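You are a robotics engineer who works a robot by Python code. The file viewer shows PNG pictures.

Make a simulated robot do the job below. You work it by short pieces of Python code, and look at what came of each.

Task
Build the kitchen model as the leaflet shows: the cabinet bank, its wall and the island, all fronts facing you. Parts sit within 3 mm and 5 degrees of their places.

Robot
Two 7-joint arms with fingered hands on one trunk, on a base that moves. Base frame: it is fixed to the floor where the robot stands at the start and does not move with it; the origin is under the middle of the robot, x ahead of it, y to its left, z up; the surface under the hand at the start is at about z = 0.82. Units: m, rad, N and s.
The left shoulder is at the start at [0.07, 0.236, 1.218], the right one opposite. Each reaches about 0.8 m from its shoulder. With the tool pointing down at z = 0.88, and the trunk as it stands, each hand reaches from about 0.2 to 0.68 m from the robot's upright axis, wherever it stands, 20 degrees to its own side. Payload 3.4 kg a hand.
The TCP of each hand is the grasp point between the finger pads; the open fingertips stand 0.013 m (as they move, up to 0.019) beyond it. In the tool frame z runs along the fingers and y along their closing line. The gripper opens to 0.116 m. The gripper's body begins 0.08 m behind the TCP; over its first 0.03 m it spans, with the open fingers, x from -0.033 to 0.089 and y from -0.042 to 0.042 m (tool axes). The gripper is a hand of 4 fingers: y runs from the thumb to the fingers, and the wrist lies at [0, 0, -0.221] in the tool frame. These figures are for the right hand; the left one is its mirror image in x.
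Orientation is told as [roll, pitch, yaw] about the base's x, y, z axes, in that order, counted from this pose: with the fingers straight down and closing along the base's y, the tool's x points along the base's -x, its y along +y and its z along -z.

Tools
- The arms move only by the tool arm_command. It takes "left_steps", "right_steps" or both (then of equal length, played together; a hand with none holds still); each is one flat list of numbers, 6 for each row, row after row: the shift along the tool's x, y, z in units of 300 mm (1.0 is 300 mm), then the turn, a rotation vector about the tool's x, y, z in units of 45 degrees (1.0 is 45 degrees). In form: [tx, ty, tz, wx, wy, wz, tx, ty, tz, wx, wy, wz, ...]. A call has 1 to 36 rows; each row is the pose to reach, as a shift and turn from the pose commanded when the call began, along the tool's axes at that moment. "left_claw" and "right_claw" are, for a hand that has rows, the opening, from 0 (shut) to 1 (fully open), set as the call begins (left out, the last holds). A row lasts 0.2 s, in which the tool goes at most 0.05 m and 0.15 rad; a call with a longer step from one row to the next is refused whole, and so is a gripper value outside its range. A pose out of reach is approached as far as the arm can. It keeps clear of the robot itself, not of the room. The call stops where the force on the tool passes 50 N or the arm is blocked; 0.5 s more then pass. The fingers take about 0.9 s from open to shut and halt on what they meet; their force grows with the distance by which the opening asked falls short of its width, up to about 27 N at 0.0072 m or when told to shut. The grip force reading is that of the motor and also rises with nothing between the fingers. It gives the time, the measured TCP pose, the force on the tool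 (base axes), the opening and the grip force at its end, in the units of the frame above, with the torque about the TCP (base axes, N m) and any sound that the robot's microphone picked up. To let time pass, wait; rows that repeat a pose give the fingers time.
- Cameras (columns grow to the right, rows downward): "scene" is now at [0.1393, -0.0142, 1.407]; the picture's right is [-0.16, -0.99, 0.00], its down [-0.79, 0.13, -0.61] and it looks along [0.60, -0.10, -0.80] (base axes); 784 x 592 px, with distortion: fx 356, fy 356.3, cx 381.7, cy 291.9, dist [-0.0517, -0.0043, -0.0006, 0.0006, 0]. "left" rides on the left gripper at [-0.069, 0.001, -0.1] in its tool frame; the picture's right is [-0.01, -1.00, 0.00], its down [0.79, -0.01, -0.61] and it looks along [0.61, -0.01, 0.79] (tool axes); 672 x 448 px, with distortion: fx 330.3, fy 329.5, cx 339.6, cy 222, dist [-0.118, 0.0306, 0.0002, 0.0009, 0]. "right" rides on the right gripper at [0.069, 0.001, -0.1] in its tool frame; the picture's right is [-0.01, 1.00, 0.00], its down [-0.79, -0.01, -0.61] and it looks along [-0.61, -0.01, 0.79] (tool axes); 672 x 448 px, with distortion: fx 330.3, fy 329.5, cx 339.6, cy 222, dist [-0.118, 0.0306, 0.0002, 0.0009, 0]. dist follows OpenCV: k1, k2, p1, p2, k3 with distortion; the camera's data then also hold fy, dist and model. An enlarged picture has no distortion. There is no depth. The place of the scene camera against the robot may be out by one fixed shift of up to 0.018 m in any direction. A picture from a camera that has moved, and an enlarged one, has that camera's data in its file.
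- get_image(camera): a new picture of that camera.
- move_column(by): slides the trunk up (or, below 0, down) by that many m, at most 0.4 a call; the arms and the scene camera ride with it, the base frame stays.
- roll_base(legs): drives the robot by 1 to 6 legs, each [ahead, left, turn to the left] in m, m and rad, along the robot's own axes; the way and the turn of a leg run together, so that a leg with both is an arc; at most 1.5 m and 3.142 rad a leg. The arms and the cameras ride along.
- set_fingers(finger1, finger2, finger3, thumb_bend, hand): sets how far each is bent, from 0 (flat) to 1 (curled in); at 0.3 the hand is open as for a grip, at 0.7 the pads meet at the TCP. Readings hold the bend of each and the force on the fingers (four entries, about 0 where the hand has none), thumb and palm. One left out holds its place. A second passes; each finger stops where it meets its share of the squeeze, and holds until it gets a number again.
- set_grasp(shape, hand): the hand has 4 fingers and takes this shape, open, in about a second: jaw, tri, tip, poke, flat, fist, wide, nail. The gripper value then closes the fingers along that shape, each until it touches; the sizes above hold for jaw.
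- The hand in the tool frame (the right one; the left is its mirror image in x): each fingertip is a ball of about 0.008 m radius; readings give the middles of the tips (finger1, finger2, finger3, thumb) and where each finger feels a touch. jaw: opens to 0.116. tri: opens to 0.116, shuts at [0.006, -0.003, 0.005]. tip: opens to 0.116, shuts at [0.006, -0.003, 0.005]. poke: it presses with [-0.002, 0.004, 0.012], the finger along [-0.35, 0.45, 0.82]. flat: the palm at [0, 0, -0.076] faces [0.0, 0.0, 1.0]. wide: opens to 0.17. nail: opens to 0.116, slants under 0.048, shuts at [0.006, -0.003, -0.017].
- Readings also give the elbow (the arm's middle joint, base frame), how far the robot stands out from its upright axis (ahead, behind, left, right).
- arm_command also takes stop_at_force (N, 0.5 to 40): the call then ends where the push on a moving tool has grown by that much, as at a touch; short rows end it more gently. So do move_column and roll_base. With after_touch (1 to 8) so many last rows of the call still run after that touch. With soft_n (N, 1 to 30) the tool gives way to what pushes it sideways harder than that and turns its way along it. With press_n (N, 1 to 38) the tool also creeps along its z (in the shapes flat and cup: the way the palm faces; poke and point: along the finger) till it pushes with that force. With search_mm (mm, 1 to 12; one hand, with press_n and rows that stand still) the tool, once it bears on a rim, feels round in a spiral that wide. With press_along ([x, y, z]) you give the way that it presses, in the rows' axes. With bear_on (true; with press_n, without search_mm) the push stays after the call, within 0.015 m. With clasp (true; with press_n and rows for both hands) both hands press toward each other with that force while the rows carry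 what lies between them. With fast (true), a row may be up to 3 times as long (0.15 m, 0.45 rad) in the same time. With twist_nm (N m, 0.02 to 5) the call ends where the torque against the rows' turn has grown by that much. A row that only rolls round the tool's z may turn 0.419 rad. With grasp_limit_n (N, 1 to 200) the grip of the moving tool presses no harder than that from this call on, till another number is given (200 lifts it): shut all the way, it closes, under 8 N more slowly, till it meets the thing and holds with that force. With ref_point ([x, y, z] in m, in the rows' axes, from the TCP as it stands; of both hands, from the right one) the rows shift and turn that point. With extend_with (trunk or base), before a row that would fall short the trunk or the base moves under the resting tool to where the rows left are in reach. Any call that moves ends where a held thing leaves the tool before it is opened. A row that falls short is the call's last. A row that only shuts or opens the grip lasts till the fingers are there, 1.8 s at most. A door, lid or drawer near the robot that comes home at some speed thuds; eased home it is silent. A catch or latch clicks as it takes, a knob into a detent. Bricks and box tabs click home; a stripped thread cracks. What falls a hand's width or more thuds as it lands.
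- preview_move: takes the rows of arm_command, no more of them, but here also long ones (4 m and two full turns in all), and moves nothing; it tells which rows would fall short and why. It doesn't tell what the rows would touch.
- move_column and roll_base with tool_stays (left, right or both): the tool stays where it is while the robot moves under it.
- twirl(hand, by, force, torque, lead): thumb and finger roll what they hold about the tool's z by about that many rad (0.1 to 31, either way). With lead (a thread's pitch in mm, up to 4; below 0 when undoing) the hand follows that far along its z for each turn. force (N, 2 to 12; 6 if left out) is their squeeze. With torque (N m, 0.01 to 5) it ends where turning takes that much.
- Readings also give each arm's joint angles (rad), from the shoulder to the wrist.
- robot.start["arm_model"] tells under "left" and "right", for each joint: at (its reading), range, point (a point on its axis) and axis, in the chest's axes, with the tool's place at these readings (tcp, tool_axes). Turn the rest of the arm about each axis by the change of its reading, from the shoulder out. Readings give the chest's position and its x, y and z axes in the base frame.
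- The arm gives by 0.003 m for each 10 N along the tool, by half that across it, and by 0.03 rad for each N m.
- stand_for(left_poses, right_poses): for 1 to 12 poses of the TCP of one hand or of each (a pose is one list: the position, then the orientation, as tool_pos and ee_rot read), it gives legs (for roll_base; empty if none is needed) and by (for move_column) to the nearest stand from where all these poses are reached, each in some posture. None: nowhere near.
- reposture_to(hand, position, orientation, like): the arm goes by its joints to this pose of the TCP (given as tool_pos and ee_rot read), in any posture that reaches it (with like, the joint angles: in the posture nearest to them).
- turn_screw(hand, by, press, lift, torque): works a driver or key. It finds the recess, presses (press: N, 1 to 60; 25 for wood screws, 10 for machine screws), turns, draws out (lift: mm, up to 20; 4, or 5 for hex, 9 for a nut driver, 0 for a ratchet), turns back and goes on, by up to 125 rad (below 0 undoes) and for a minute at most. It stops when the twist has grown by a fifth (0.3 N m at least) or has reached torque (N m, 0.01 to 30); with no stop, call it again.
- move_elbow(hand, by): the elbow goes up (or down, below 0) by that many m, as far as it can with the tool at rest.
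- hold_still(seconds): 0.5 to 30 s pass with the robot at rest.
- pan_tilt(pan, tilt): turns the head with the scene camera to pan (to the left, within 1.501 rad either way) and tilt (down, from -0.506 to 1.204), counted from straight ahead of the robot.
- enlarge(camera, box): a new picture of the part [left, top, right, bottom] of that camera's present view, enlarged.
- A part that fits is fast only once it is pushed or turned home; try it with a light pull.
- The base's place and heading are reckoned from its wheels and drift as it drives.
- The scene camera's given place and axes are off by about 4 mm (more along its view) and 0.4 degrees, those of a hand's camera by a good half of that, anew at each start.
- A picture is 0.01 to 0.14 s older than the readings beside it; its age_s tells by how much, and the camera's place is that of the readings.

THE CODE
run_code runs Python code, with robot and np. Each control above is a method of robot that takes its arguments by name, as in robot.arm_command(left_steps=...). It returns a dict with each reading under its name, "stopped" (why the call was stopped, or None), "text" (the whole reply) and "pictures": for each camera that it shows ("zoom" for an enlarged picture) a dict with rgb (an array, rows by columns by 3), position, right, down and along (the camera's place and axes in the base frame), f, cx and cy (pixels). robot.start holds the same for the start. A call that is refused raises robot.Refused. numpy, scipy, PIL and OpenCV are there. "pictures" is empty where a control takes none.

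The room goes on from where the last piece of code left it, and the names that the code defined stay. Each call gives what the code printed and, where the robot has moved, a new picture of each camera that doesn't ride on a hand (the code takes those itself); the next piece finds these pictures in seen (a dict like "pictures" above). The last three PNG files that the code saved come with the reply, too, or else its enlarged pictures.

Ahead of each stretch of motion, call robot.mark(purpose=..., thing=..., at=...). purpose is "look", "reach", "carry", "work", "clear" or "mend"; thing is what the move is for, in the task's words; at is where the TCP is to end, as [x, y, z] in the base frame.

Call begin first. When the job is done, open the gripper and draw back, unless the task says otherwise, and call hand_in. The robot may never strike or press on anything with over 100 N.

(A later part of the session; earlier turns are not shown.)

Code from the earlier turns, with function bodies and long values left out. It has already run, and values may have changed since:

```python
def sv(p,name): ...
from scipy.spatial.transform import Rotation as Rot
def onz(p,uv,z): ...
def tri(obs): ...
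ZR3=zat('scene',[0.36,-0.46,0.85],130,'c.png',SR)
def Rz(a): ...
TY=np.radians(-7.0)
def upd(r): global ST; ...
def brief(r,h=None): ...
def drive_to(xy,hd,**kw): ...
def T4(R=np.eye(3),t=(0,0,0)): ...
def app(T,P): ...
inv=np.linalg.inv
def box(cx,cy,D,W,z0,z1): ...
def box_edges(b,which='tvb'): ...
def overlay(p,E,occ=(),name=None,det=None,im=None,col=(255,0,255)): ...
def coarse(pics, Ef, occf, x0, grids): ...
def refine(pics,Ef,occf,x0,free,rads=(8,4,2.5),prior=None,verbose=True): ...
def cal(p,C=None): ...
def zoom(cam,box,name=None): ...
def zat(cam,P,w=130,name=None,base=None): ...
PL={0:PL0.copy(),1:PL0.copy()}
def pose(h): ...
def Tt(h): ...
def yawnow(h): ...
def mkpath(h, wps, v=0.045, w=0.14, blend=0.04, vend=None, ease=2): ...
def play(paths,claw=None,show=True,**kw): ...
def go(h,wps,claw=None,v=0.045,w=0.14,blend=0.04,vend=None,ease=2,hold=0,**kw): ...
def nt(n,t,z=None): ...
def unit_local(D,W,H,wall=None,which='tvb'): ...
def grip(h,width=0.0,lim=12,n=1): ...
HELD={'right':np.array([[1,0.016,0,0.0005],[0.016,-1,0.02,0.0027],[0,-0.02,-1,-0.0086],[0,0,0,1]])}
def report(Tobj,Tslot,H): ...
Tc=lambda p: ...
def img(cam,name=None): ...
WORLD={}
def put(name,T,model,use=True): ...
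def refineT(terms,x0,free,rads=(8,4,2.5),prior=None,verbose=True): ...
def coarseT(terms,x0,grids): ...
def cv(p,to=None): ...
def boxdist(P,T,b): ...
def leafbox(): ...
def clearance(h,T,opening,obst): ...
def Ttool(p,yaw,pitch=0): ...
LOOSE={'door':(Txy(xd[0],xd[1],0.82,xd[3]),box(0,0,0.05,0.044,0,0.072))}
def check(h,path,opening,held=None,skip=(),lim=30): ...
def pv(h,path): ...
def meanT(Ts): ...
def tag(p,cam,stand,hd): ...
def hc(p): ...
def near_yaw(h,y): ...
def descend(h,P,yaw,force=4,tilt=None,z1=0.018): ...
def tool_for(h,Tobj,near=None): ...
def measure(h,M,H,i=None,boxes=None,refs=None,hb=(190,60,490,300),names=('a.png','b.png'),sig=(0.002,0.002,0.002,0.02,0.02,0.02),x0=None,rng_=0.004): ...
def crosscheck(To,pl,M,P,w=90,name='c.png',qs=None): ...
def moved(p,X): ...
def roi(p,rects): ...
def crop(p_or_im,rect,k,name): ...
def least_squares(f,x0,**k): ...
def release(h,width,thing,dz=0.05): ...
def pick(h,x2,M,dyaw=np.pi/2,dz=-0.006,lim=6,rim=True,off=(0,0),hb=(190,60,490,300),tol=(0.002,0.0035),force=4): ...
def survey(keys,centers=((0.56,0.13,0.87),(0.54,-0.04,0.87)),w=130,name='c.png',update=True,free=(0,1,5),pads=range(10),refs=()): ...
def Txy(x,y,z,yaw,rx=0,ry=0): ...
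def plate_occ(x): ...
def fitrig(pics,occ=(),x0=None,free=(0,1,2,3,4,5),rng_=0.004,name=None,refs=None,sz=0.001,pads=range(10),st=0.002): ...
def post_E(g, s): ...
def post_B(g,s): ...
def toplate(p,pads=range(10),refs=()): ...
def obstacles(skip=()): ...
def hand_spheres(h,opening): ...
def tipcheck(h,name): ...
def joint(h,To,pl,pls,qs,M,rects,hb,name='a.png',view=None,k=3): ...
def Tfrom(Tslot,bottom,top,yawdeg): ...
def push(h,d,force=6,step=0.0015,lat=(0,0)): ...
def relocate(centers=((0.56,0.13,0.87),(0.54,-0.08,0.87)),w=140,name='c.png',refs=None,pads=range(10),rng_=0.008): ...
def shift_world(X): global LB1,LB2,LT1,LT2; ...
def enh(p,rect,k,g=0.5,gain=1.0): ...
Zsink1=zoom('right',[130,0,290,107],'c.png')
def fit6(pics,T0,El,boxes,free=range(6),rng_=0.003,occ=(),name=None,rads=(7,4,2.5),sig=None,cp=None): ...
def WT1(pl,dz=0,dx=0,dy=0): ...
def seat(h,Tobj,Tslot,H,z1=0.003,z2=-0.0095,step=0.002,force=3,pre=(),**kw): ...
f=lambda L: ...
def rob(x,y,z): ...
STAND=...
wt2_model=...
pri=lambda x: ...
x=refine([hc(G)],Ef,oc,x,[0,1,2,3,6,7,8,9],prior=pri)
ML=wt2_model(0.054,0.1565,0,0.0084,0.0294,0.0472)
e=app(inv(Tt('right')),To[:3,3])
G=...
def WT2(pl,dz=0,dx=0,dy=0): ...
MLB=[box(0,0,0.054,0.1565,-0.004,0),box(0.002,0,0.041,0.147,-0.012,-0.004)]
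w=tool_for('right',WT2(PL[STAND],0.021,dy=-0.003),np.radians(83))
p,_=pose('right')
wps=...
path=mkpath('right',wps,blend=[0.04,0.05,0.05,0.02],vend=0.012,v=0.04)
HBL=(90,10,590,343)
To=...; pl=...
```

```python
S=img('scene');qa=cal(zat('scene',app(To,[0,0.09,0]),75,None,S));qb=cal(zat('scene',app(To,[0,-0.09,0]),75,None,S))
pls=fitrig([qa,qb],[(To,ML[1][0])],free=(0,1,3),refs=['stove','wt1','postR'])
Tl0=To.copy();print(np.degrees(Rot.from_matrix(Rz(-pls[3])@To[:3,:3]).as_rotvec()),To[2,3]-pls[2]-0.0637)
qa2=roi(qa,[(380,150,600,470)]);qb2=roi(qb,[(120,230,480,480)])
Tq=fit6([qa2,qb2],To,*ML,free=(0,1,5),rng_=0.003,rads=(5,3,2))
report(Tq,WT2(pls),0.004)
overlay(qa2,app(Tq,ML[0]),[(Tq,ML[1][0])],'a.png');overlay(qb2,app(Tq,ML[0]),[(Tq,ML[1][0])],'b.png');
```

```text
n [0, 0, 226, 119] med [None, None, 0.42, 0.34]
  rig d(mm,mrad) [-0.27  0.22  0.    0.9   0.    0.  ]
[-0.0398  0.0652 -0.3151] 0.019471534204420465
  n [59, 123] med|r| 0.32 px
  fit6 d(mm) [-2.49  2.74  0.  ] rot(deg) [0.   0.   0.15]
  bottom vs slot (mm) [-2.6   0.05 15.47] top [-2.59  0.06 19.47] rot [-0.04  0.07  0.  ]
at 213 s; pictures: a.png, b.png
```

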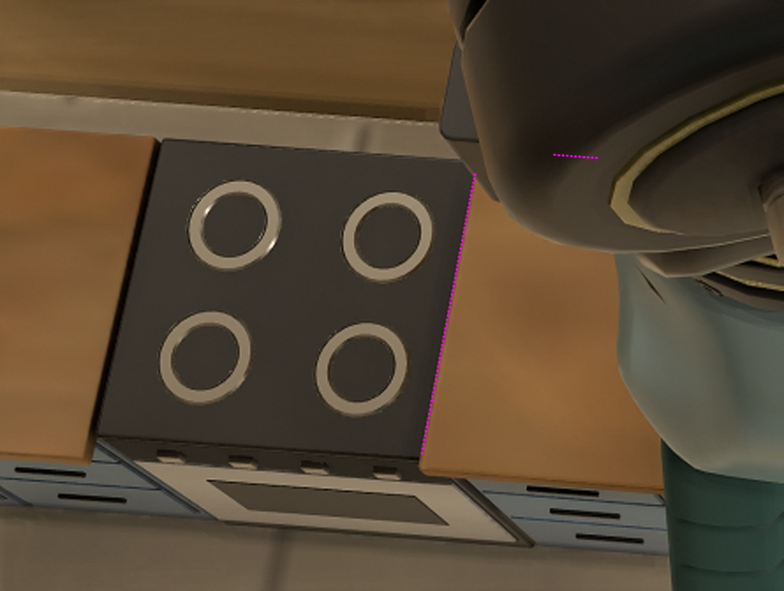

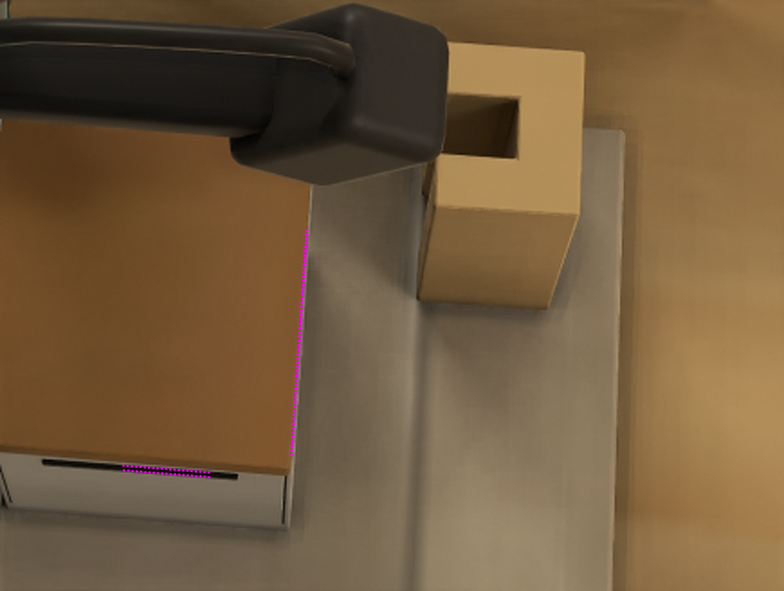

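```python
zt=To[2,3]+0.001
A=app(inv(WT2(pls)),onz(qa,[(419,469)],zt)[0]);B=app(inv(WT2(pls)),onz(qb,[(290,467)],zt)[0]);print(A*1000,B*1000)
mx=(A[0]+B[0])/2+0.027;my=(A[1]+B[1])/2;yw=np.arctan2(-(A[0]-B[0]),A[1]-B[1]);print(mx,my,np.degrees(yw))
Tm=WT2(pls)@T4(Rz(yw),(0.5*(mx-0.0007),0.5*(my+0.0003),0.021));HELD['right']=inv(Tt('right'))@To
Tm_rel=inv(WT2(pls))@Tm
Tslot=To@inv(Tm_rel)
r=seat('right',To,Tslot,0.004,z1=0.011,z2=-0.003)
S=img('scene');qa=zat('scene',app(To,[0,0.07,0]),75,'a.png',S);qb=zat('scene',app(To,[0,-0.07,0]),75,'b.png',S)
```

```text
[-28.0475  77.9286  20.4715] [-28.063  -78.1804  20.4715]
-0.001055269094251101 -0.0001258863130555593 -0.0056731251126511915
right pos [ 0.531  -0.072   0.9174] rot [-0.2 -0.2 83. ] F [0.2, -0.3, -0.9] open 0.0489 gf 10.2 elb [0.5819, -0.3654, 1.2229] q [1.087, 0.159, -1.876, 1.808, -2.143, 1.346, 1.963]
t 215.6 stopped stopped in row 8 (right hand): the force on the tool changed by as much as was asked; the commanded pose now lies on the row's line, as far along as the tool got base [0.2645, -0.126, 0.052] chest [0.2634, -0.125, 1.3557] {'right_touch': [[0.0189, 0.0271, 0.0052], [-0.019, 0.0271, 0.0047], [-0.0187, -0.0282, 0.0047], [0.0187, -0.0275, 0.004]], "right joints allow a turn about the tool's z of": [1.571, -5.061], 'stopped in row 8 (right hand)': "the force on the tool changed by as much as was asked; the commanded pose now lies on the row's line, as far along as the tool got"}
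sank 13.6 of 20.0 mm
at 216 s; pictures: scene, a.png, b.png
```

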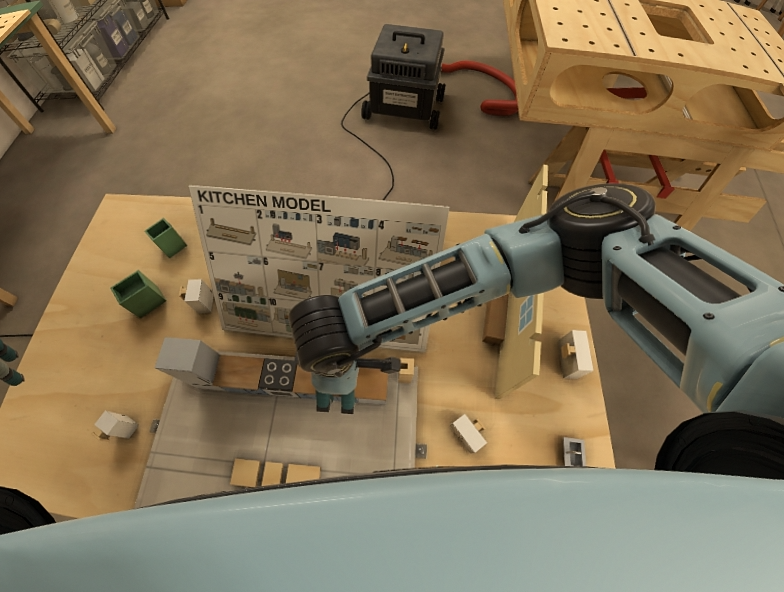

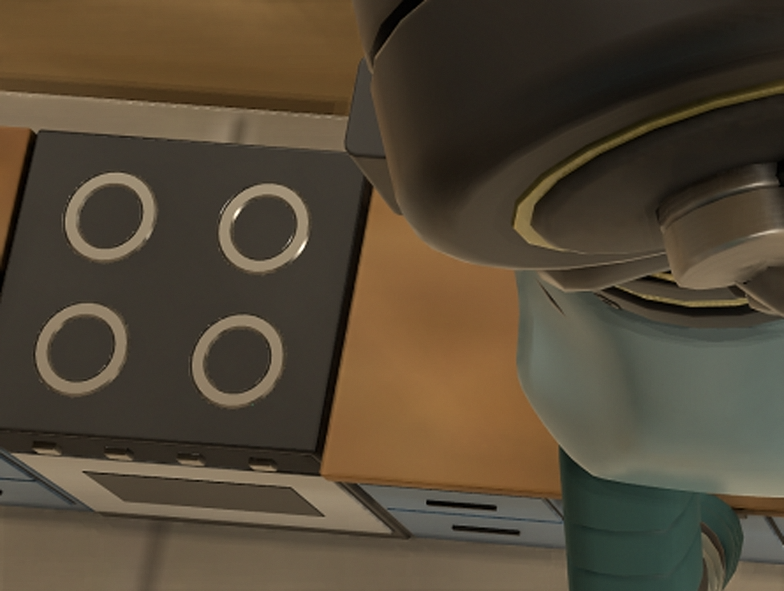

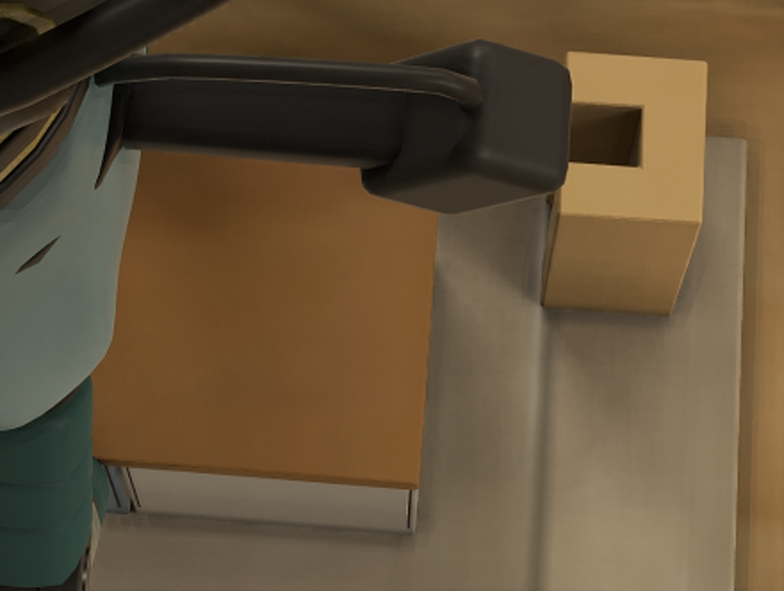

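```python
release('right',0.072,'long worktop')
p,_=pose('right');path=mkpath('right',[([p[0],p[1],0.975],None)],v=0.03)
r=play({'right':path})
R19=img('right');ga=hc(zoom('right',(190,0,490,300)));gb=hc(zoom('right',(250,200,430,320)));gc=hc(zoom('right',(470,100,650,220)))
put('wt2',WT2([0,0,0,0],0.004),(np.r_[unit_local(0.054,0.1565,0.004,None,'t')-[0,0,0.004],np.array(box_edges(box(0,0.0084,0.0294,0.0472,-0.004,0),'t'))],[box(0,0,0.054,0.1565,-0.004,0)]))
for k in('drA','dbl','dw'):WORLD[k]['use']=False
pl=fitrig([gb,gc],refs=['stove','wt1'],st=0.001)
T=fit6([ga],Txy(*pl)@WORLD['wt2']['T'],*ML,rng_=0.002,name='a.png',sig=(0.002,0.002,0.002,0.01,0.01,0.02));report(T,WT2(pl),0.004)
c=cv(ZR3);c2=cv(Zsink1)
K=[tri([(c,a),(c2,b)]) for a,b in(((243,218),(458,437)),((325,168),(209,384)),((338,308),(471,53)))]
for k in K:print(k)
zs=np.mean([k[0][2] for k in K]);Q=onz(c,[(243,218),(325,168),(423,258),(338,308)],zs);print(Q,np.linalg.norm(Q[0]-Q[1]),np.linalg.norm(Q[1]-Q[2]))
print('inner',onz(c,[(277,211),(323,183),(398,252),(349,281)],zs),'tap',onz(c,[(299,256)],zs),'bowl foot',onz(c,[(347,319),(407,281)],0.82))
crop(ZR3,(220,150,440,330),4,'b.png')
```

```text
right pos [ 0.5327 -0.0731  0.9745] rot [-0.2  0.2 83.4] F [0.1, 0.6, 0.2] open 0.0722 gf 0.1 elb [0.5935, -0.3669, 1.2415] q [1.169, 0.18, -1.784, 1.93, -2.047, 1.461, 1.986]
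t 217.9 stopped None base [0.2644, -0.1259, 0.052] chest [0.2631, -0.1251, 1.3558] {"right joints allow a turn about the tool's z of": [1.571, -5.061]}
  n [0, 63, 155, 0] med [None, 0.42, 0.23, None]
  rig d(mm,mrad) [ 1.34 -1.48 -0.92  2.54 28.11 11.99]
  n [226] med|r| 0.18 px
  fit6 d(mm) [-0.53  0.32  5.45] rot(deg) [-1.95 -0.96 -0.04]
  bottom vs slot (mm) [-0.46  0.19  5.46] top [-0.53  0.32  9.45] rot [-1.95 -0.96 -0.04]
(array([ 0.4238, -0.4611,  0.8331]), [0.0008118172822839558, 0.0008118172822840128])
(array([ 0.4155, -0.497 ,  0.8363]), [0.001151035449068196, 0.0011510354490680643])
(array([ 0.3718, -0.4492,  0.8371]), [0.0009498792248750417, 0.0009498792248749627])
[[ 0.4232 -0.4591  0.8355]
 [ 0.4166 -0.4966  0.8355]
 [ 0.3649 -0.4862  0.8355]
 [ 0.3732 -0.4496  0.8355]] 0.038114581748261656 0.05265457602592765
inner [[ 0.4164 -0.4695  0.8355]
 [ 0.4126 -0.4905  0.8355]
 [ 0.3731 -0.4827  0.8355]
 [ 0.3777 -0.4613  0.8355]] tap [[ 0.3975 -0.4586  0.8355]] bowl foot [[ 0.3748 -0.4581  0.82  ]
 [ 0.3696 -0.4854  0.82  ]]
at 218 s; pictures: scene, a.png, b.png
```

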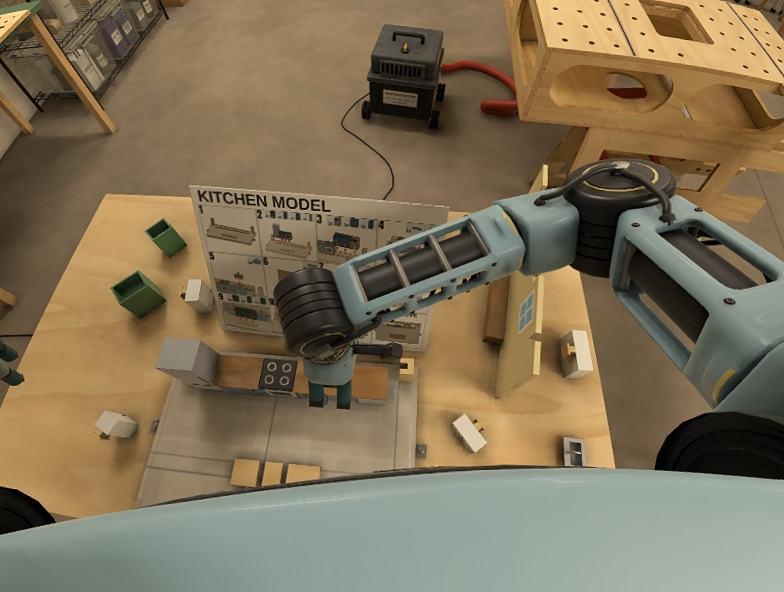

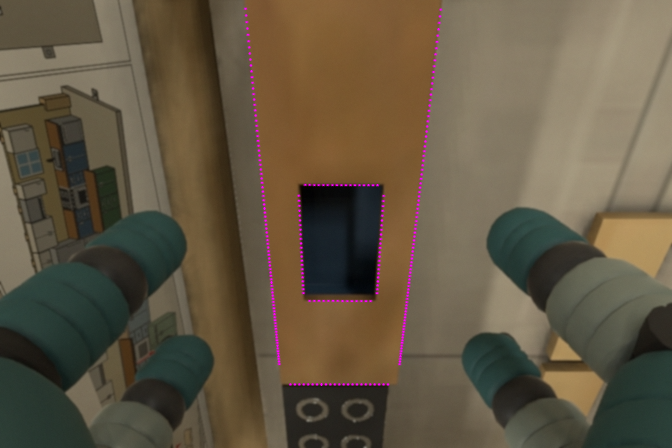

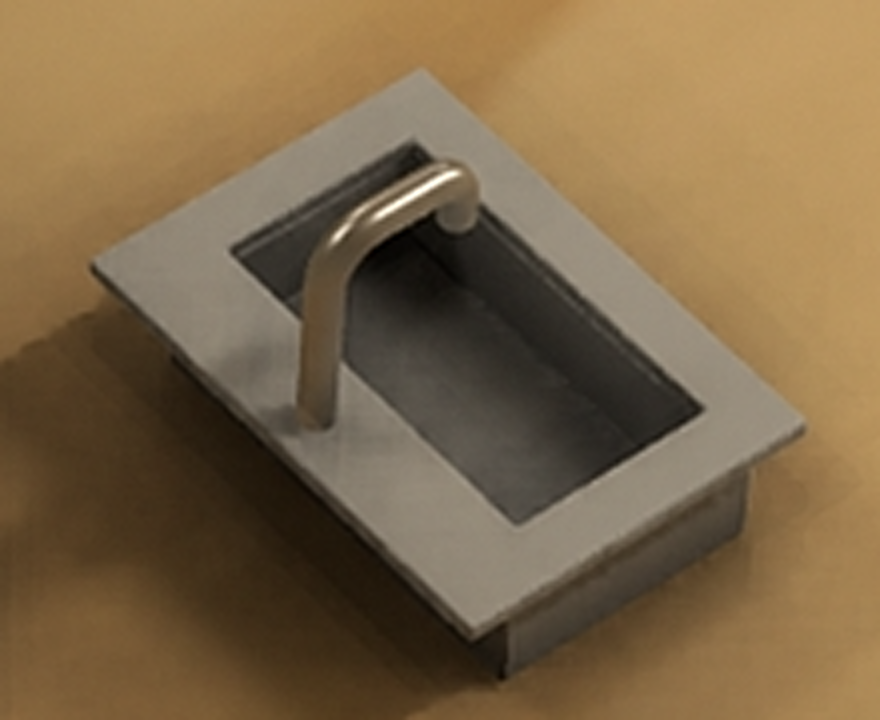

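```python
print('wt2 top z',T[2,3],PL[STAND][2]+0.0677,np.degrees(Rot.from_matrix(Rz(-PL[STAND][3])@T[:3,:3]).as_rotvec()))
xk=np.array([0.3945,-0.4729,0.8358,np.radians(79.5)])
robot.mark(purpose="reach",thing="sink",at=[xk[0],xk[1],0.842])
r=upd(robot.move_column(by=0.055))
yk=xk[3]+np.pi/2
LOOSE['sink']=(Txy(xk[0],xk[1],0.82,xk[3]),box(0,0,0.038,0.053,0,0.04))
path=mkpath('right',[([0.45,-0.22,0.97],np.radians(105)),([0.385,-0.36,0.92],np.radians(140)),([xk[0],xk[1],0.915],yk),([xk[0],xk[1],0.89],yk)],blend=[0.05,0.04,0.012],vend=0.015)
check('right',path,0.056,lim=40);pv('right',path+[(path[-1][0]-[0,0,0.047],path[-1][1])])
```

```text
wt2 top z 0.9156839752865197 0.9139464460775066 [-0.3375 -0.2685 -0.072 ]
  clearances {'hand-wall': (24.2, 6), 'hand-sink': (22.2, 14)}
  16 rows: right hand would fall short: row 8, 9, 10, 11, 12, 13 (row 8: joint 3, 5 at its end (1 is at the shoulder); short by 0.01 m and 0.035 rad; another posture of the arm reaches the last pose; with extend_with the robot looks for a place from which the rows are in reach)
at 219 s; pictures: scene
```

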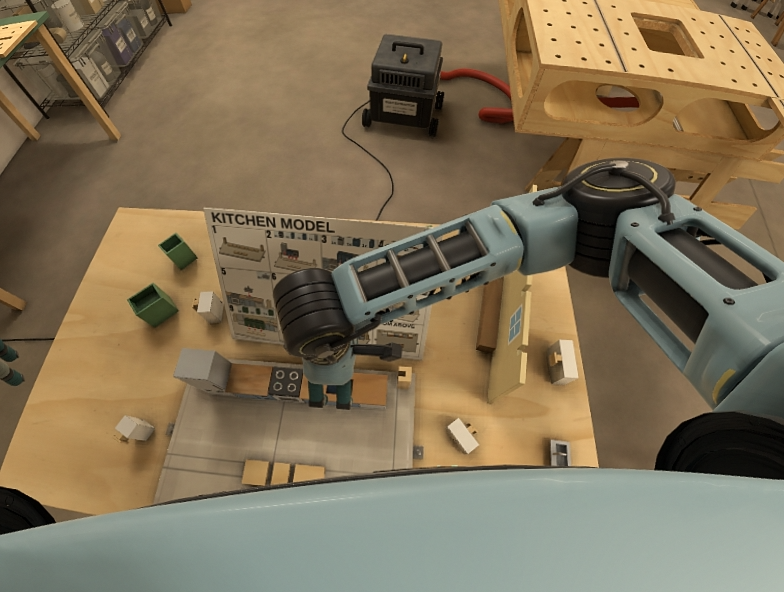

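```python
r=drive_to(nt(0.185,-0.07),TY+np.radians(10));STAND=7;PL[7]=PL[6].copy();brief(r)
path=mkpath('right',[([0.41,-0.25,0.985],np.radians(115)),([xk[0],xk[1]+0.02,0.94],yk-0.1),([xk[0],xk[1],0.915],yk),([xk[0],xk[1],0.89],yk)],blend=[0.05,0.02,0.012],vend=0.015)
check('right',path,0.056,lim=40)
if pv('right',path+[(path[-1][0]-[0,0,0.047],path[-1][1])]):
    r=play({'right':path},{'right':0.056})
    X=relocate(centers=((0.55,0.05,0.88),(0.54,-0.12,0.88)),refs=['stove','wt1','postR','fridge'],name=None);shift_world(X)
    pls=survey(['wt2'],centers=((0.54,-0.07,0.89),(0.55,0.05,0.88)),w=130,name='c.png',refs=['postR','stove','wt1','fridge'])
    R20=img('right','a.png')
```

```text
left pos [0.4054 0.3937 1.1635] rot [-0.1  0.2 33.3] F [0.0, -0.5, -0.4] open 0.071 gf 0.0 elb [0.1014, 0.3851, 1.4513] q [1.262, 2.136, -1.457, 2.253, -1.534, 1.349, -0.918]
right pos [ 0.4451 -0.0403  1.0281] rot [ 0.1  0.1 83.4] F [0.6, 0.1, -0.1] open 0.0722 gf 0.2 elb [0.5054, -0.3344, 1.3001] q [1.175, 0.18, -1.787, 1.932, -2.044, 1.457, 1.988]
t 221.2 stopped None base [0.1722, -0.093, 0.05] chest [0.1775, -0.0924, 1.4102] {}
  clearances {'hand-sink': (22.2, 15)}
  17 rows: every row is in reach
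right pos [ 0.3933 -0.4723  0.8901] rot [  0.1   0.  169.4] F [-0.5, 0.8, 0.1] open 0.0554 gf 0.1 elb [0.2944, -0.5962, 1.3746] q [1.004, 1.501, -2.187, 2.007, -2.414, 0.607, -0.353]
t 224.8 stopped None base [0.1722, -0.093, 0.052] chest [0.1739, -0.0936, 1.4118] {"right joints allow a turn about the tool's z of": [3.316, -2.618]}
  n [0, 0, 240, 81] med [None, None, 0.55, 0.27]
  rig d(mm,mrad) [ 1.61 -0.61  0.    0.96  0.    0.  ]
  n [0, 0, 128, 235] med [None, None, 0.52, 0.43]
  rig d(mm,mrad) [-0.07  0.14  0.   -0.37  0.    0.  ]
  n [274, 169] med|r| 0.17 px
  fit6 d(mm) [ 0.14 -0.3   0.  ] rot(deg) [0.   0.   0.16]
wt2 [  -2.06 -100.1    67.7 ] [ 0.    0.   -0.01]
at 225 s; pictures: scene, c.png, a.png
```

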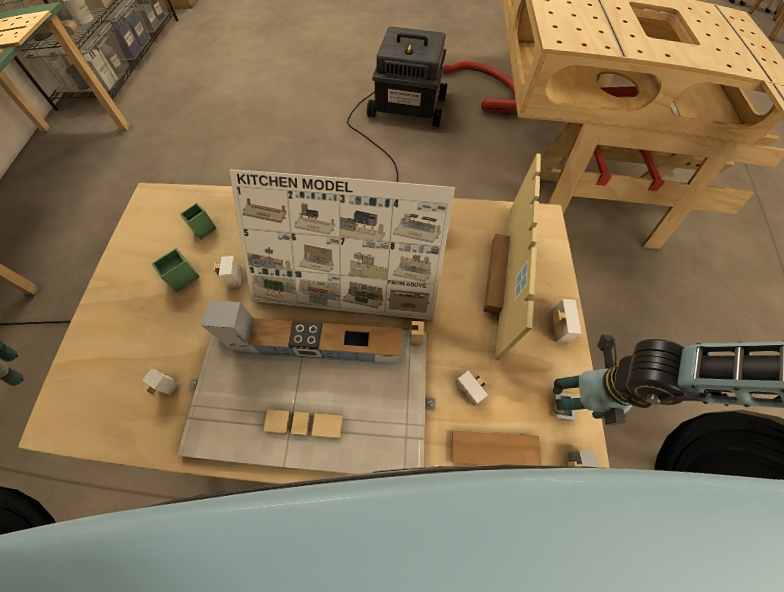

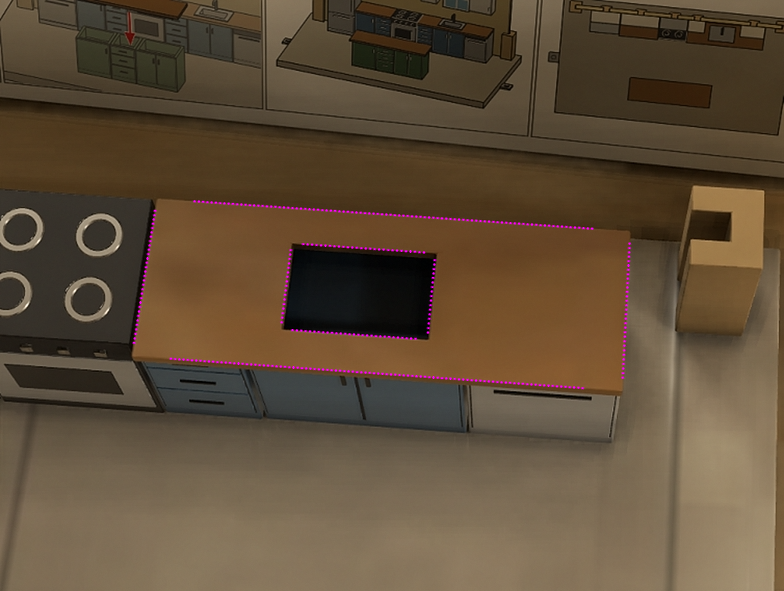

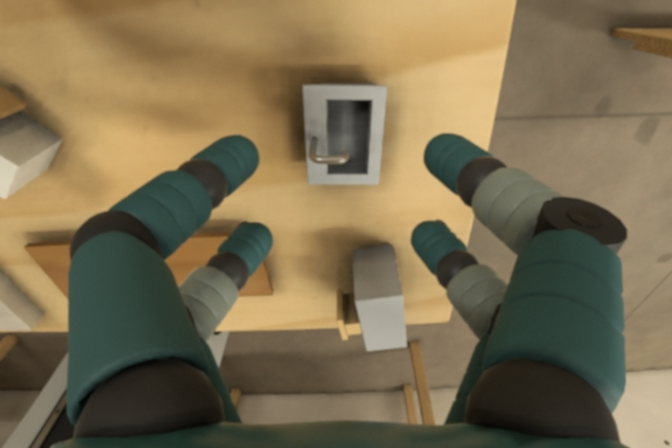

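```python
def sink_model(D=0.038,W=0.0526,ix=-0.0023,iD=0.0215,iW=0.040):
    E=np.r_[unit_local(D,W,0.0015,None,'t')-[0,0,0.0015],np.array(box_edges(box(ix,0,iD,iW,-0.01,0),'t'))]
    return E,[box(0,0,D,W,-0.0015,0)]
G=zoom('right',(250,70,440,197));Ef=lambda x:app(Txy(*x[:4]),sink_model(*x[4:])[0]);oc=lambda x:[]
x0=np.r_[xk,0.038,0.0526,-0.0023,0.0215,0.040];g=np.arange(-0.006,0.0061,0.0005)
x=coarse([hc(G)],Ef,oc,x0,{0:g,1:g,3:np.radians(np.arange(-3,3.1,1))})
x=refine([hc(G)],Ef,oc,x,[0,1,3,4,5,6,7,8]);print(x);overlay(hc(G),Ef(x),(),'a.png')
qs=cal(zat('scene',x[:3],70));xs_=coarse([qs],Ef,oc,x,{0:g,1:g});overlay(qs,Ef(xs_),(),'b.png');print(xs_-x)
Zhood=zoom('right',(310,225,470,360),'c.png')
```

```text
n [300] med|r| 0.16 px
[ 0.3966 -0.4744  0.8358  1.3714  0.0379  0.0525 -0.0022  0.021   0.0401]
[-0.0025 -0.0015  0.      0.      0.      0.      0.      0.      0.    ]
at 225 s; pictures: a.png, b.png, c.png
```

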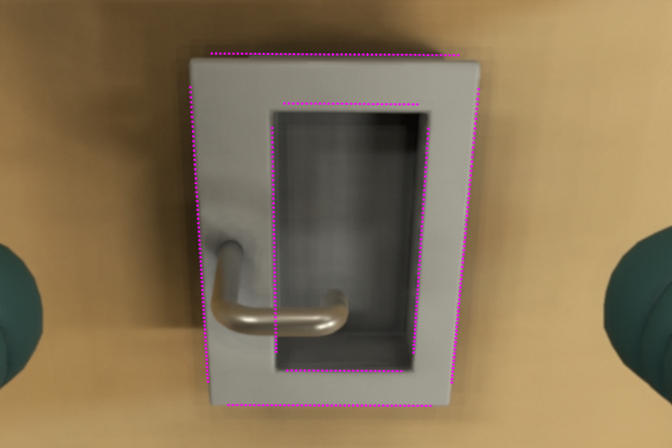

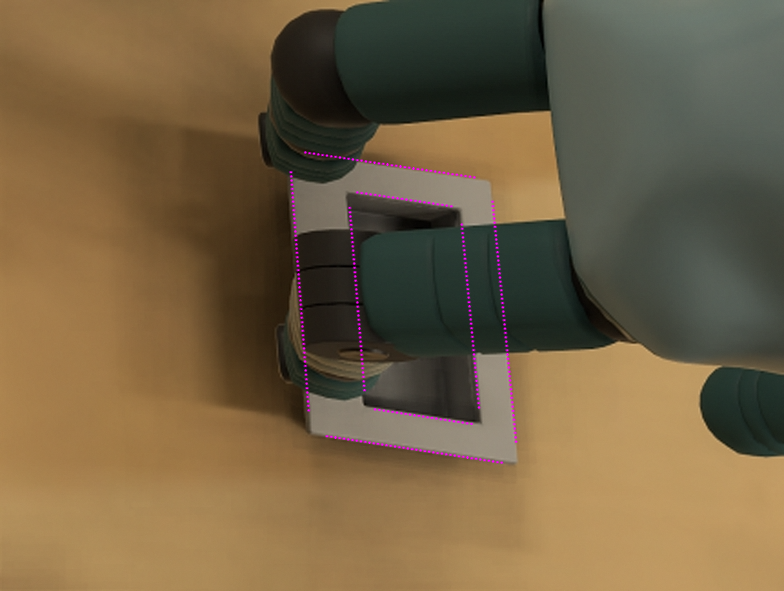

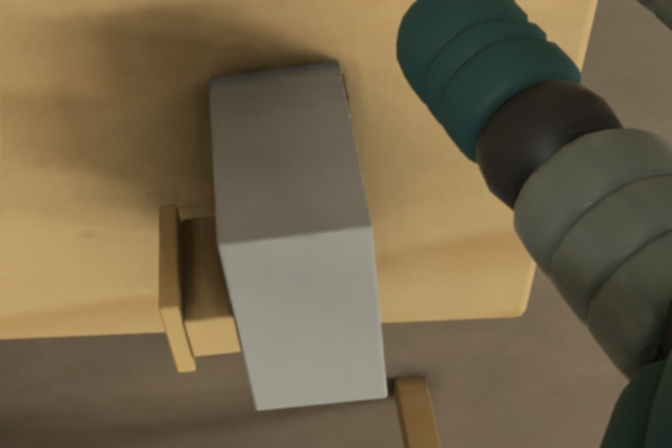

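```python
import inspect
print(LOOSE)
S=img('scene');sv(S,'a.png') 
G=img('right');sv(G,'b.png')
xs=x.copy()
Ms=sink_model(xs[4],xs[5],xs[6],xs[7],xs[8])
g=hc(zat('right',xs[:3],110,None,G))
overlay(g,app(Txy(*xs[:4]),Ms[0]),[],'c.png')
```

```text
{'w_small': (array([[ 0.527 ,  0.8499,  0.    ,  0.4449],
       [-0.8499,  0.527 ,  0.    , -0.2787],
       [ 0.    ,  0.    ,  1.    ,  0.82  ],
       [ 0.    ,  0.    ,  0.    ,  1.    ]]), (array([-0.0139, -0.0299,  0.    ]), array([0.0139, 0.0299, 0.0337]))), 'g3': (array([[ 0.9928, -0.1199,  0.    ,  0.8701],
       [ 0.1199,  0.9928,  0.    , -0.2551],
       [ 0.    ,  0.    ,  1.    ,  0.82  ],
       [ 0.    ,  0.    ,  0.    ,  1.    ]]), (array([-0.0263, -0.0247,  0.    ]), array([0.0263, 0.0247, 0.0703]))), 'g1': (array([[ 0.7846, -0.62  ,  0.    ,  0.7396],
       [ 0.62  ,  0.7846,  0.    ,  0.3647],
       [ 0.    ,  0.    ,  1.    ,  0.82  ],
       [ 0.    ,  0.    ,  0.    ,  1.    ]]), (array([-0.0246, -0.0319,  0.    ]), array([0.0246, 0.0319, 0.07  ]))), 'g2': (array([[ 0.724 , -0.6898,  0.    ,  0.8818],
       [ 0.6898,  0.724 ,  0.    ,  0.3369],
       [ 0.    ,  0.    ,  1.    ,  0.82  ],
       [ 0.    ,  0.    ,  0.    ,  1.    ]]), (array([-0.0185, -0.0247,  0.    ]), array([0.0185, 0.0247, 0.071 ]))), 'hood': (array([[ 0.0141, -0.9999,  0.    ,  0.2835],
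       [ 0.9999,  0.0141,  0.    , -0.4724],
       [ 0.    ,  0.    ,  1.    ,  0.82  ],
       [ 0.    ,  0.    ,  0.    ,  1.    ]]), (array([-0.014, -0.028,  0.   ]), array([0.014, 0.028, 0.044]))), 'w_big': (array([[ 0.2556, -0.9668,  0.    ,  0.5627],
       [ 0.9668,  0.2556,  0.    , -0.5215],
       [ 0.    ,  0.    ,  1.    ,  0.82  ],
       [ 0.    ,  0.    ,  0.    ,  1.    ]]), (array([-0.025, -0.04 ,  0.   ]), array([0.025, 0.04 , 0.06 ]))), 'wall': (array([[-0.3048,  0.9524,  0.    ,  0.705 ],
       [-0.9524, -0.3048,  0.    , -0.4195],
       [ 0.    ,  0.    ,  1.    ,  0.82  ],
       [ 0.    ,  0.    ,  0.    ,  1.    ]]), (array([-0.005, -0.215,  0.   ]), array([0.005, 0.215, 0.202]))), 'w_narrow': (array([[ 0.7047, -0.7095,  0.    ,  0.4747],
       [ 0.7095,  0.7047,  0.    ,  0.3632],
       [ 0.    ,  0.    ,  1.    ,  0.82  ],
       [ 0.    ,  0.    ,  0.    ,  1.    ]]), (array([-0.025, -0.02 ,  0.   ]), array([0.025, 0.02 , 0.06 ]))), 'w_single': (array([[-0.0033, -1.    ,  0.    ,  0.7301],
       [ 1.    , -0.0033,  0.    ,  0.2441],
       [ 0.    ,  0.    ,  1.    ,  0.82  ],
       [ 0.    ,  0.    ,  0.    ,  1.    ]]), (array([-0.025, -0.025,  0.   ]), array([0.025, 0.025, 0.06 ]))), 'blockR': (array([[-0.3048,  0.9524,  0.    ,  0.705 ],
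       [-0.9524, -0.3048,  0.    , -0.4195],
       [ 0.    ,  0.    ,  1.    ,  0.82  ],
       [ 0.    ,  0.    ,  0.    ,  1.    ]]), (array([-0.0375, -0.11  ,  0.    ]), array([0.0375, 0.11  , 0.035 ]))), 'sink': (array([[ 0.1813, -0.9834,  0.    ,  0.3966],
       [ 0.9834,  0.1813,  0.    , -0.4737],
       [ 0.    ,  0.    ,  1.    ,  0.82  ],
       [ 0.    ,  0.    ,  0.    ,  1.    ]]), (array([-0.019 , -0.0265,  0.    ]), array([0.019 , 0.0265, 0.04  ])))}
at 225 s; pictures: a.png, b.png, c.png
```

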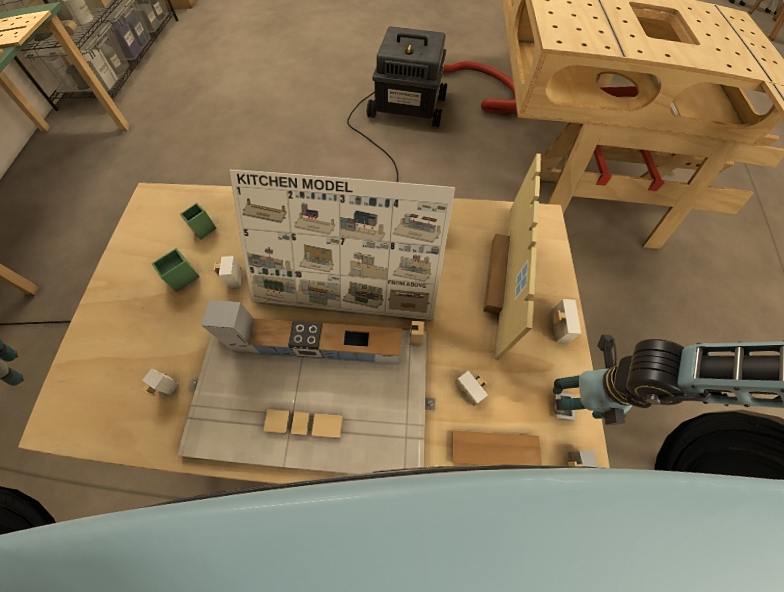

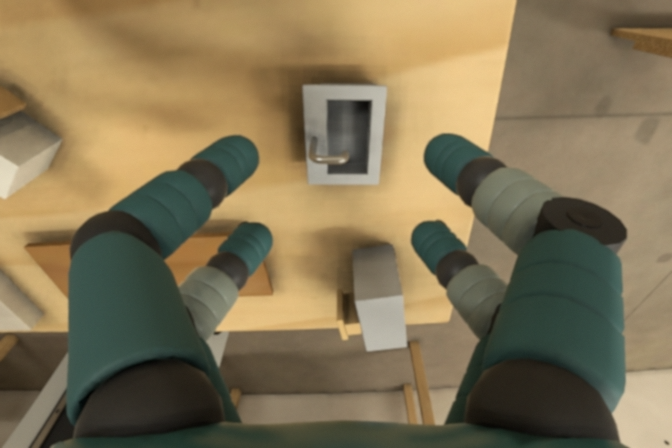

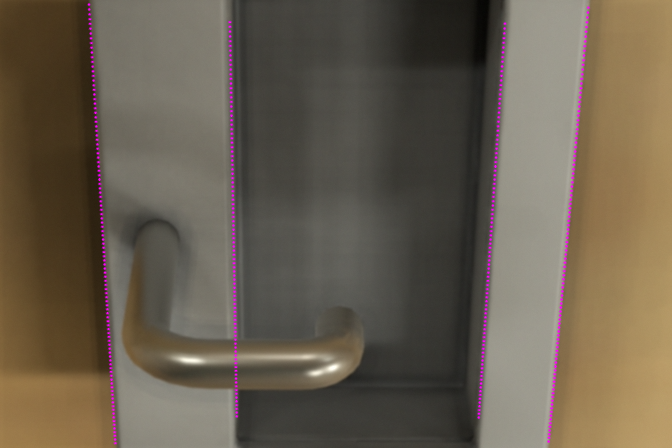

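```python
h='right'
P=np.array([xs[0]-0.0004,xs[1],0.8406]);yaw=near_yaw(h,xs[3]+np.pi/2)
robot.mark(purpose="reach",thing="sink",at=[float(v) for v in P])
r=go(h,[(P+[0,0,0.018],yaw),(P,yaw)],v=0.018,blend=0.006,ease=0,stop_at_force=4)
G=zoom(h,(190,60,490,330))
To=fit6([hc(G)],Txy(*xs[:4]),*Ms,free=(0,1,2,5),name='a.png');print(app(inv(Tt(h)),To[:3,3]),r['right_fingertips'])
```

```text
right pos [ 0.3963 -0.4739  0.8414] rot [ -0.2  -0.1 168.8] F [-0.3, 0.2, -0.3] open 0.0554 gf 0.0 elb [0.3268, -0.5849, 1.3421] q [0.899, 1.318, -2.18, 1.803, -2.461, 0.487, -0.222]
t 227.5 stopped None base [0.1722, -0.093, 0.052] chest [0.1738, -0.0936, 1.4118] {"right joints allow a turn about the tool's z of": [3.316, -2.967]}
  n [174] med|r| 0.51 px
  fit6 d(mm) [-0.46  0.67  0.79] rot(deg) [0.   0.   0.08]
[-0.0003  0.0009  0.0048] [[0.0188, 0.0354, 0.0036], [-0.0193, 0.036, 0.0049], [-0.0188, -0.0353, 0.0037], [0.0184, -0.0359, 0.0041]]
at 228 s; pictures: scene, a.png
```

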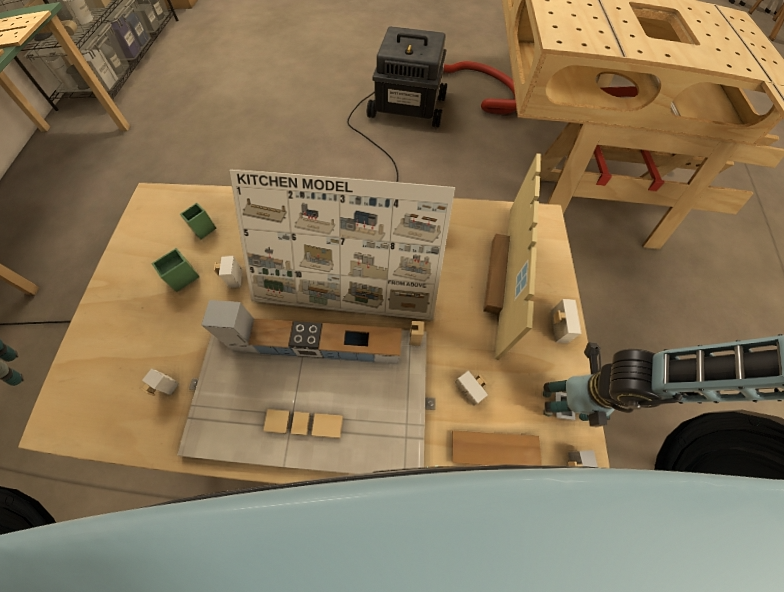

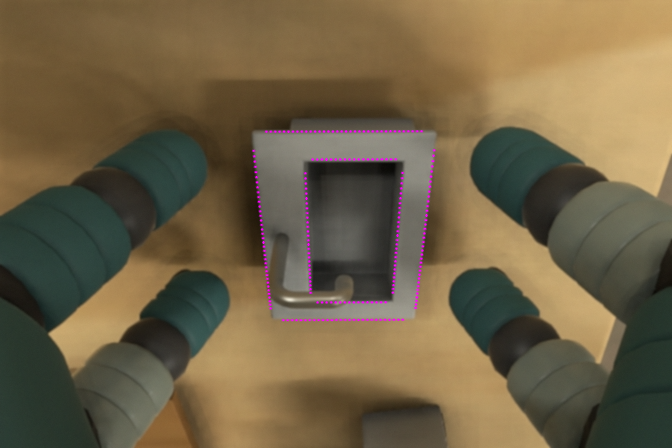

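```python
r=grip(h,0.0,6)
G=zoom(h,(190,60,490,330))
To=fit6([hc(G)],To,*Ms,name='b.png',sig=(0.003,0.003,0.002,0.03,0.03,0.03));HELD[h]=inv(Tt(h))@To;print(HELD[h])
```

```text
right pos [ 0.396  -0.4743  0.8428] rot [ -0.2  -0.1 168.8] F [-0.1, -0.2, 2.6] open 0.0342 gf 5.7 elb [0.3268, -0.5849, 1.3421] q [0.899, 1.319, -2.18, 1.806, -2.461, 0.489, -0.223]
t 228.9 stopped None base [0.1722, -0.093, 0.052] chest [0.1738, -0.0934, 1.4119] {'left_mean force': [-0.09, -0.11, 0.03], 'right_mean force': [0.32, -0.1, 0.46], 'right_touch': [[0.0191, 0.0203, 0.0061], [-0.0187, 0.0192, 0.0064], [-0.0191, -0.019, 0.0073], [0.0196, -0.0184, 0.0068]], "right joints allow a turn about the tool's z of": [3.316, -2.967]}
[4.8, 4.7, 4.4, 0.1, 4.9, 0.1] [[0.0191, 0.025, 0.0037], [-0.0187, 0.025, 0.0049], [-0.019, -0.0237, 0.0042], [0.0183, -0.0247, 0.0039]]
  n [138] med|r| 0.17 px
  fit6 d(mm) [0.24 0.17 1.67] rot(deg) [-0.68  0.4  -0.06]
[[ 0.0035 -0.9999 -0.0128 -0.0002]
 [-0.9999 -0.0033 -0.011   0.0002]
 [ 0.011   0.0128 -0.9999  0.0045]
 [ 0.      0.      0.      1.    ]]
at 229 s; pictures: scene, b.png
```

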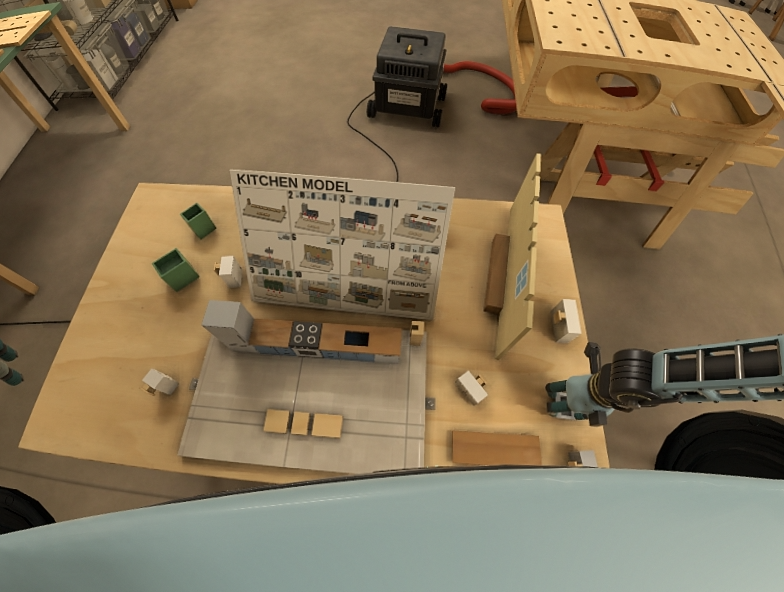

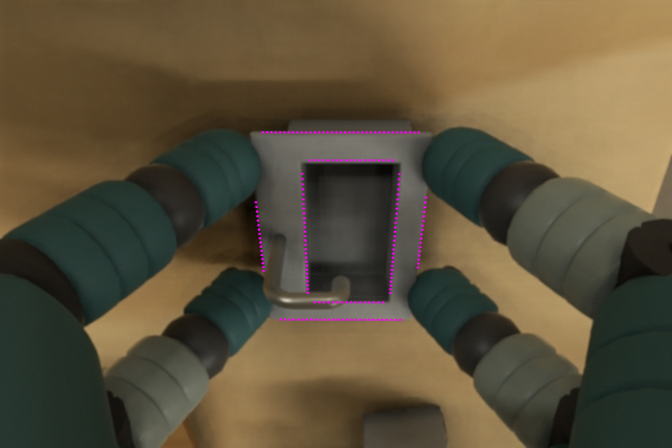

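```python
LOOSE.pop('sink',None)
HELD[h]=T4(Rz(-np.pi/2)@np.diag([1,-1,-1]) if False else HELD[h][:3,:3],HELD[h][:3,3])
pl=PL[STAND]
Tdes=Txy(*pl)@T4(t=(0.0,-0.0917,0.0677+0.016+0.009))
wp=tool_for(h,Tdes,np.radians(83));print(wp)
p0,_=pose(h);y0=yawnow(h)
wps=[(p0+[0,0,0.10],y0-0.15),(np.array([0.43,-0.25,0.985]),np.radians(120)),(wp[0]+[0,0,0.045],wp[1],wp[2]),wp]
path=mkpath(h,wps,blend=[0.06,0.1,0.03],vend=0.012)
HB=[box(0,0,0.038,0.0526,-0.016,0.0)]
check(h,path,0.036,(HELD[h],HB));pv(h,path)
```

```text
(array([ 0.5354, -0.0614,  0.9435]), np.float64(1.4501247734562008), array([ 0.0114, -0.0125, -0.0001]))
  clearances {'hand-table': (17.9, 0), 'held-table': (10.0, 0), 'held-wt2': (9.0, 17), 'held-dbl': (13.0, 17), 'hand-wt2': (16.0, 17), 'held-drA': (16.4, 17), 'held-dw': (16.6, 17), 'hand-dbl': (20.0, 17), 'hand-drA': (25.6, 17), 'hand-dw': (24.9, 17)}
  18 rows: every row is in reach
at 229 s; pictures: scene
```

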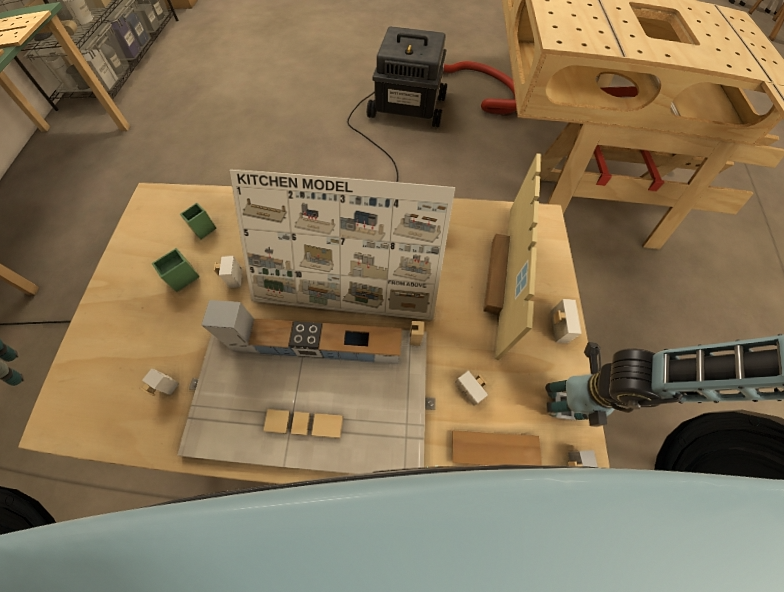

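```python
robot.mark(purpose="carry",thing="sink",at=[float(v) for v in wp[0]-[0,0,0.017]])
r=play({h:path})
G=img(h,'a.png')
g=hc(zoom(h,(190,60,490,330)))
To=fit6([g],Tt(h)@HELD[h],*Ms,rng_=0.0016,name='b.png',sig=(0.002,0.002,0.002,0.03,0.03,0.02));print(inv(Tt(h))@To)
qs=zat('scene',To[:3,3],80,'c.png')
```

```text
right pos [ 0.3961 -0.4719  0.8724] rot [  0.2   0.1 166. ] F [0.4, -0.2, -0.3] open 0.0151 gf 0.0 elb [0.305, -0.5909, 1.36] q [0.925, 1.431, -2.136, 1.932, -2.428, 0.572, -0.257]
t 229.9 stopped stopped in row 3 (right hand): the held thing left the tool; the commanded pose is now the measured one base [0.1721, -0.093, 0.052] chest [0.174, -0.0933, 1.4118] {"right joints allow a turn about the tool's z of": [3.316, -2.793], 'stopped in row 3 (right hand)': 'the held thing left the tool; the commanded pose is now the measured one'}
  n [46] med|r| 0.61 px
  fit6 d(mm) [-1.31 -0.57 -0.47] rot(deg) [ 1.74 -0.52 -1.15]
[[ 0.0235 -0.9996  0.0174  0.0003]
 [-0.9997 -0.0236 -0.0016  0.0015]
 [ 0.002  -0.0174 -0.9998  0.005 ]
 [ 0.      0.      0.      1.    ]]
at 230 s; pictures: scene, a.png, b.png, c.png
```

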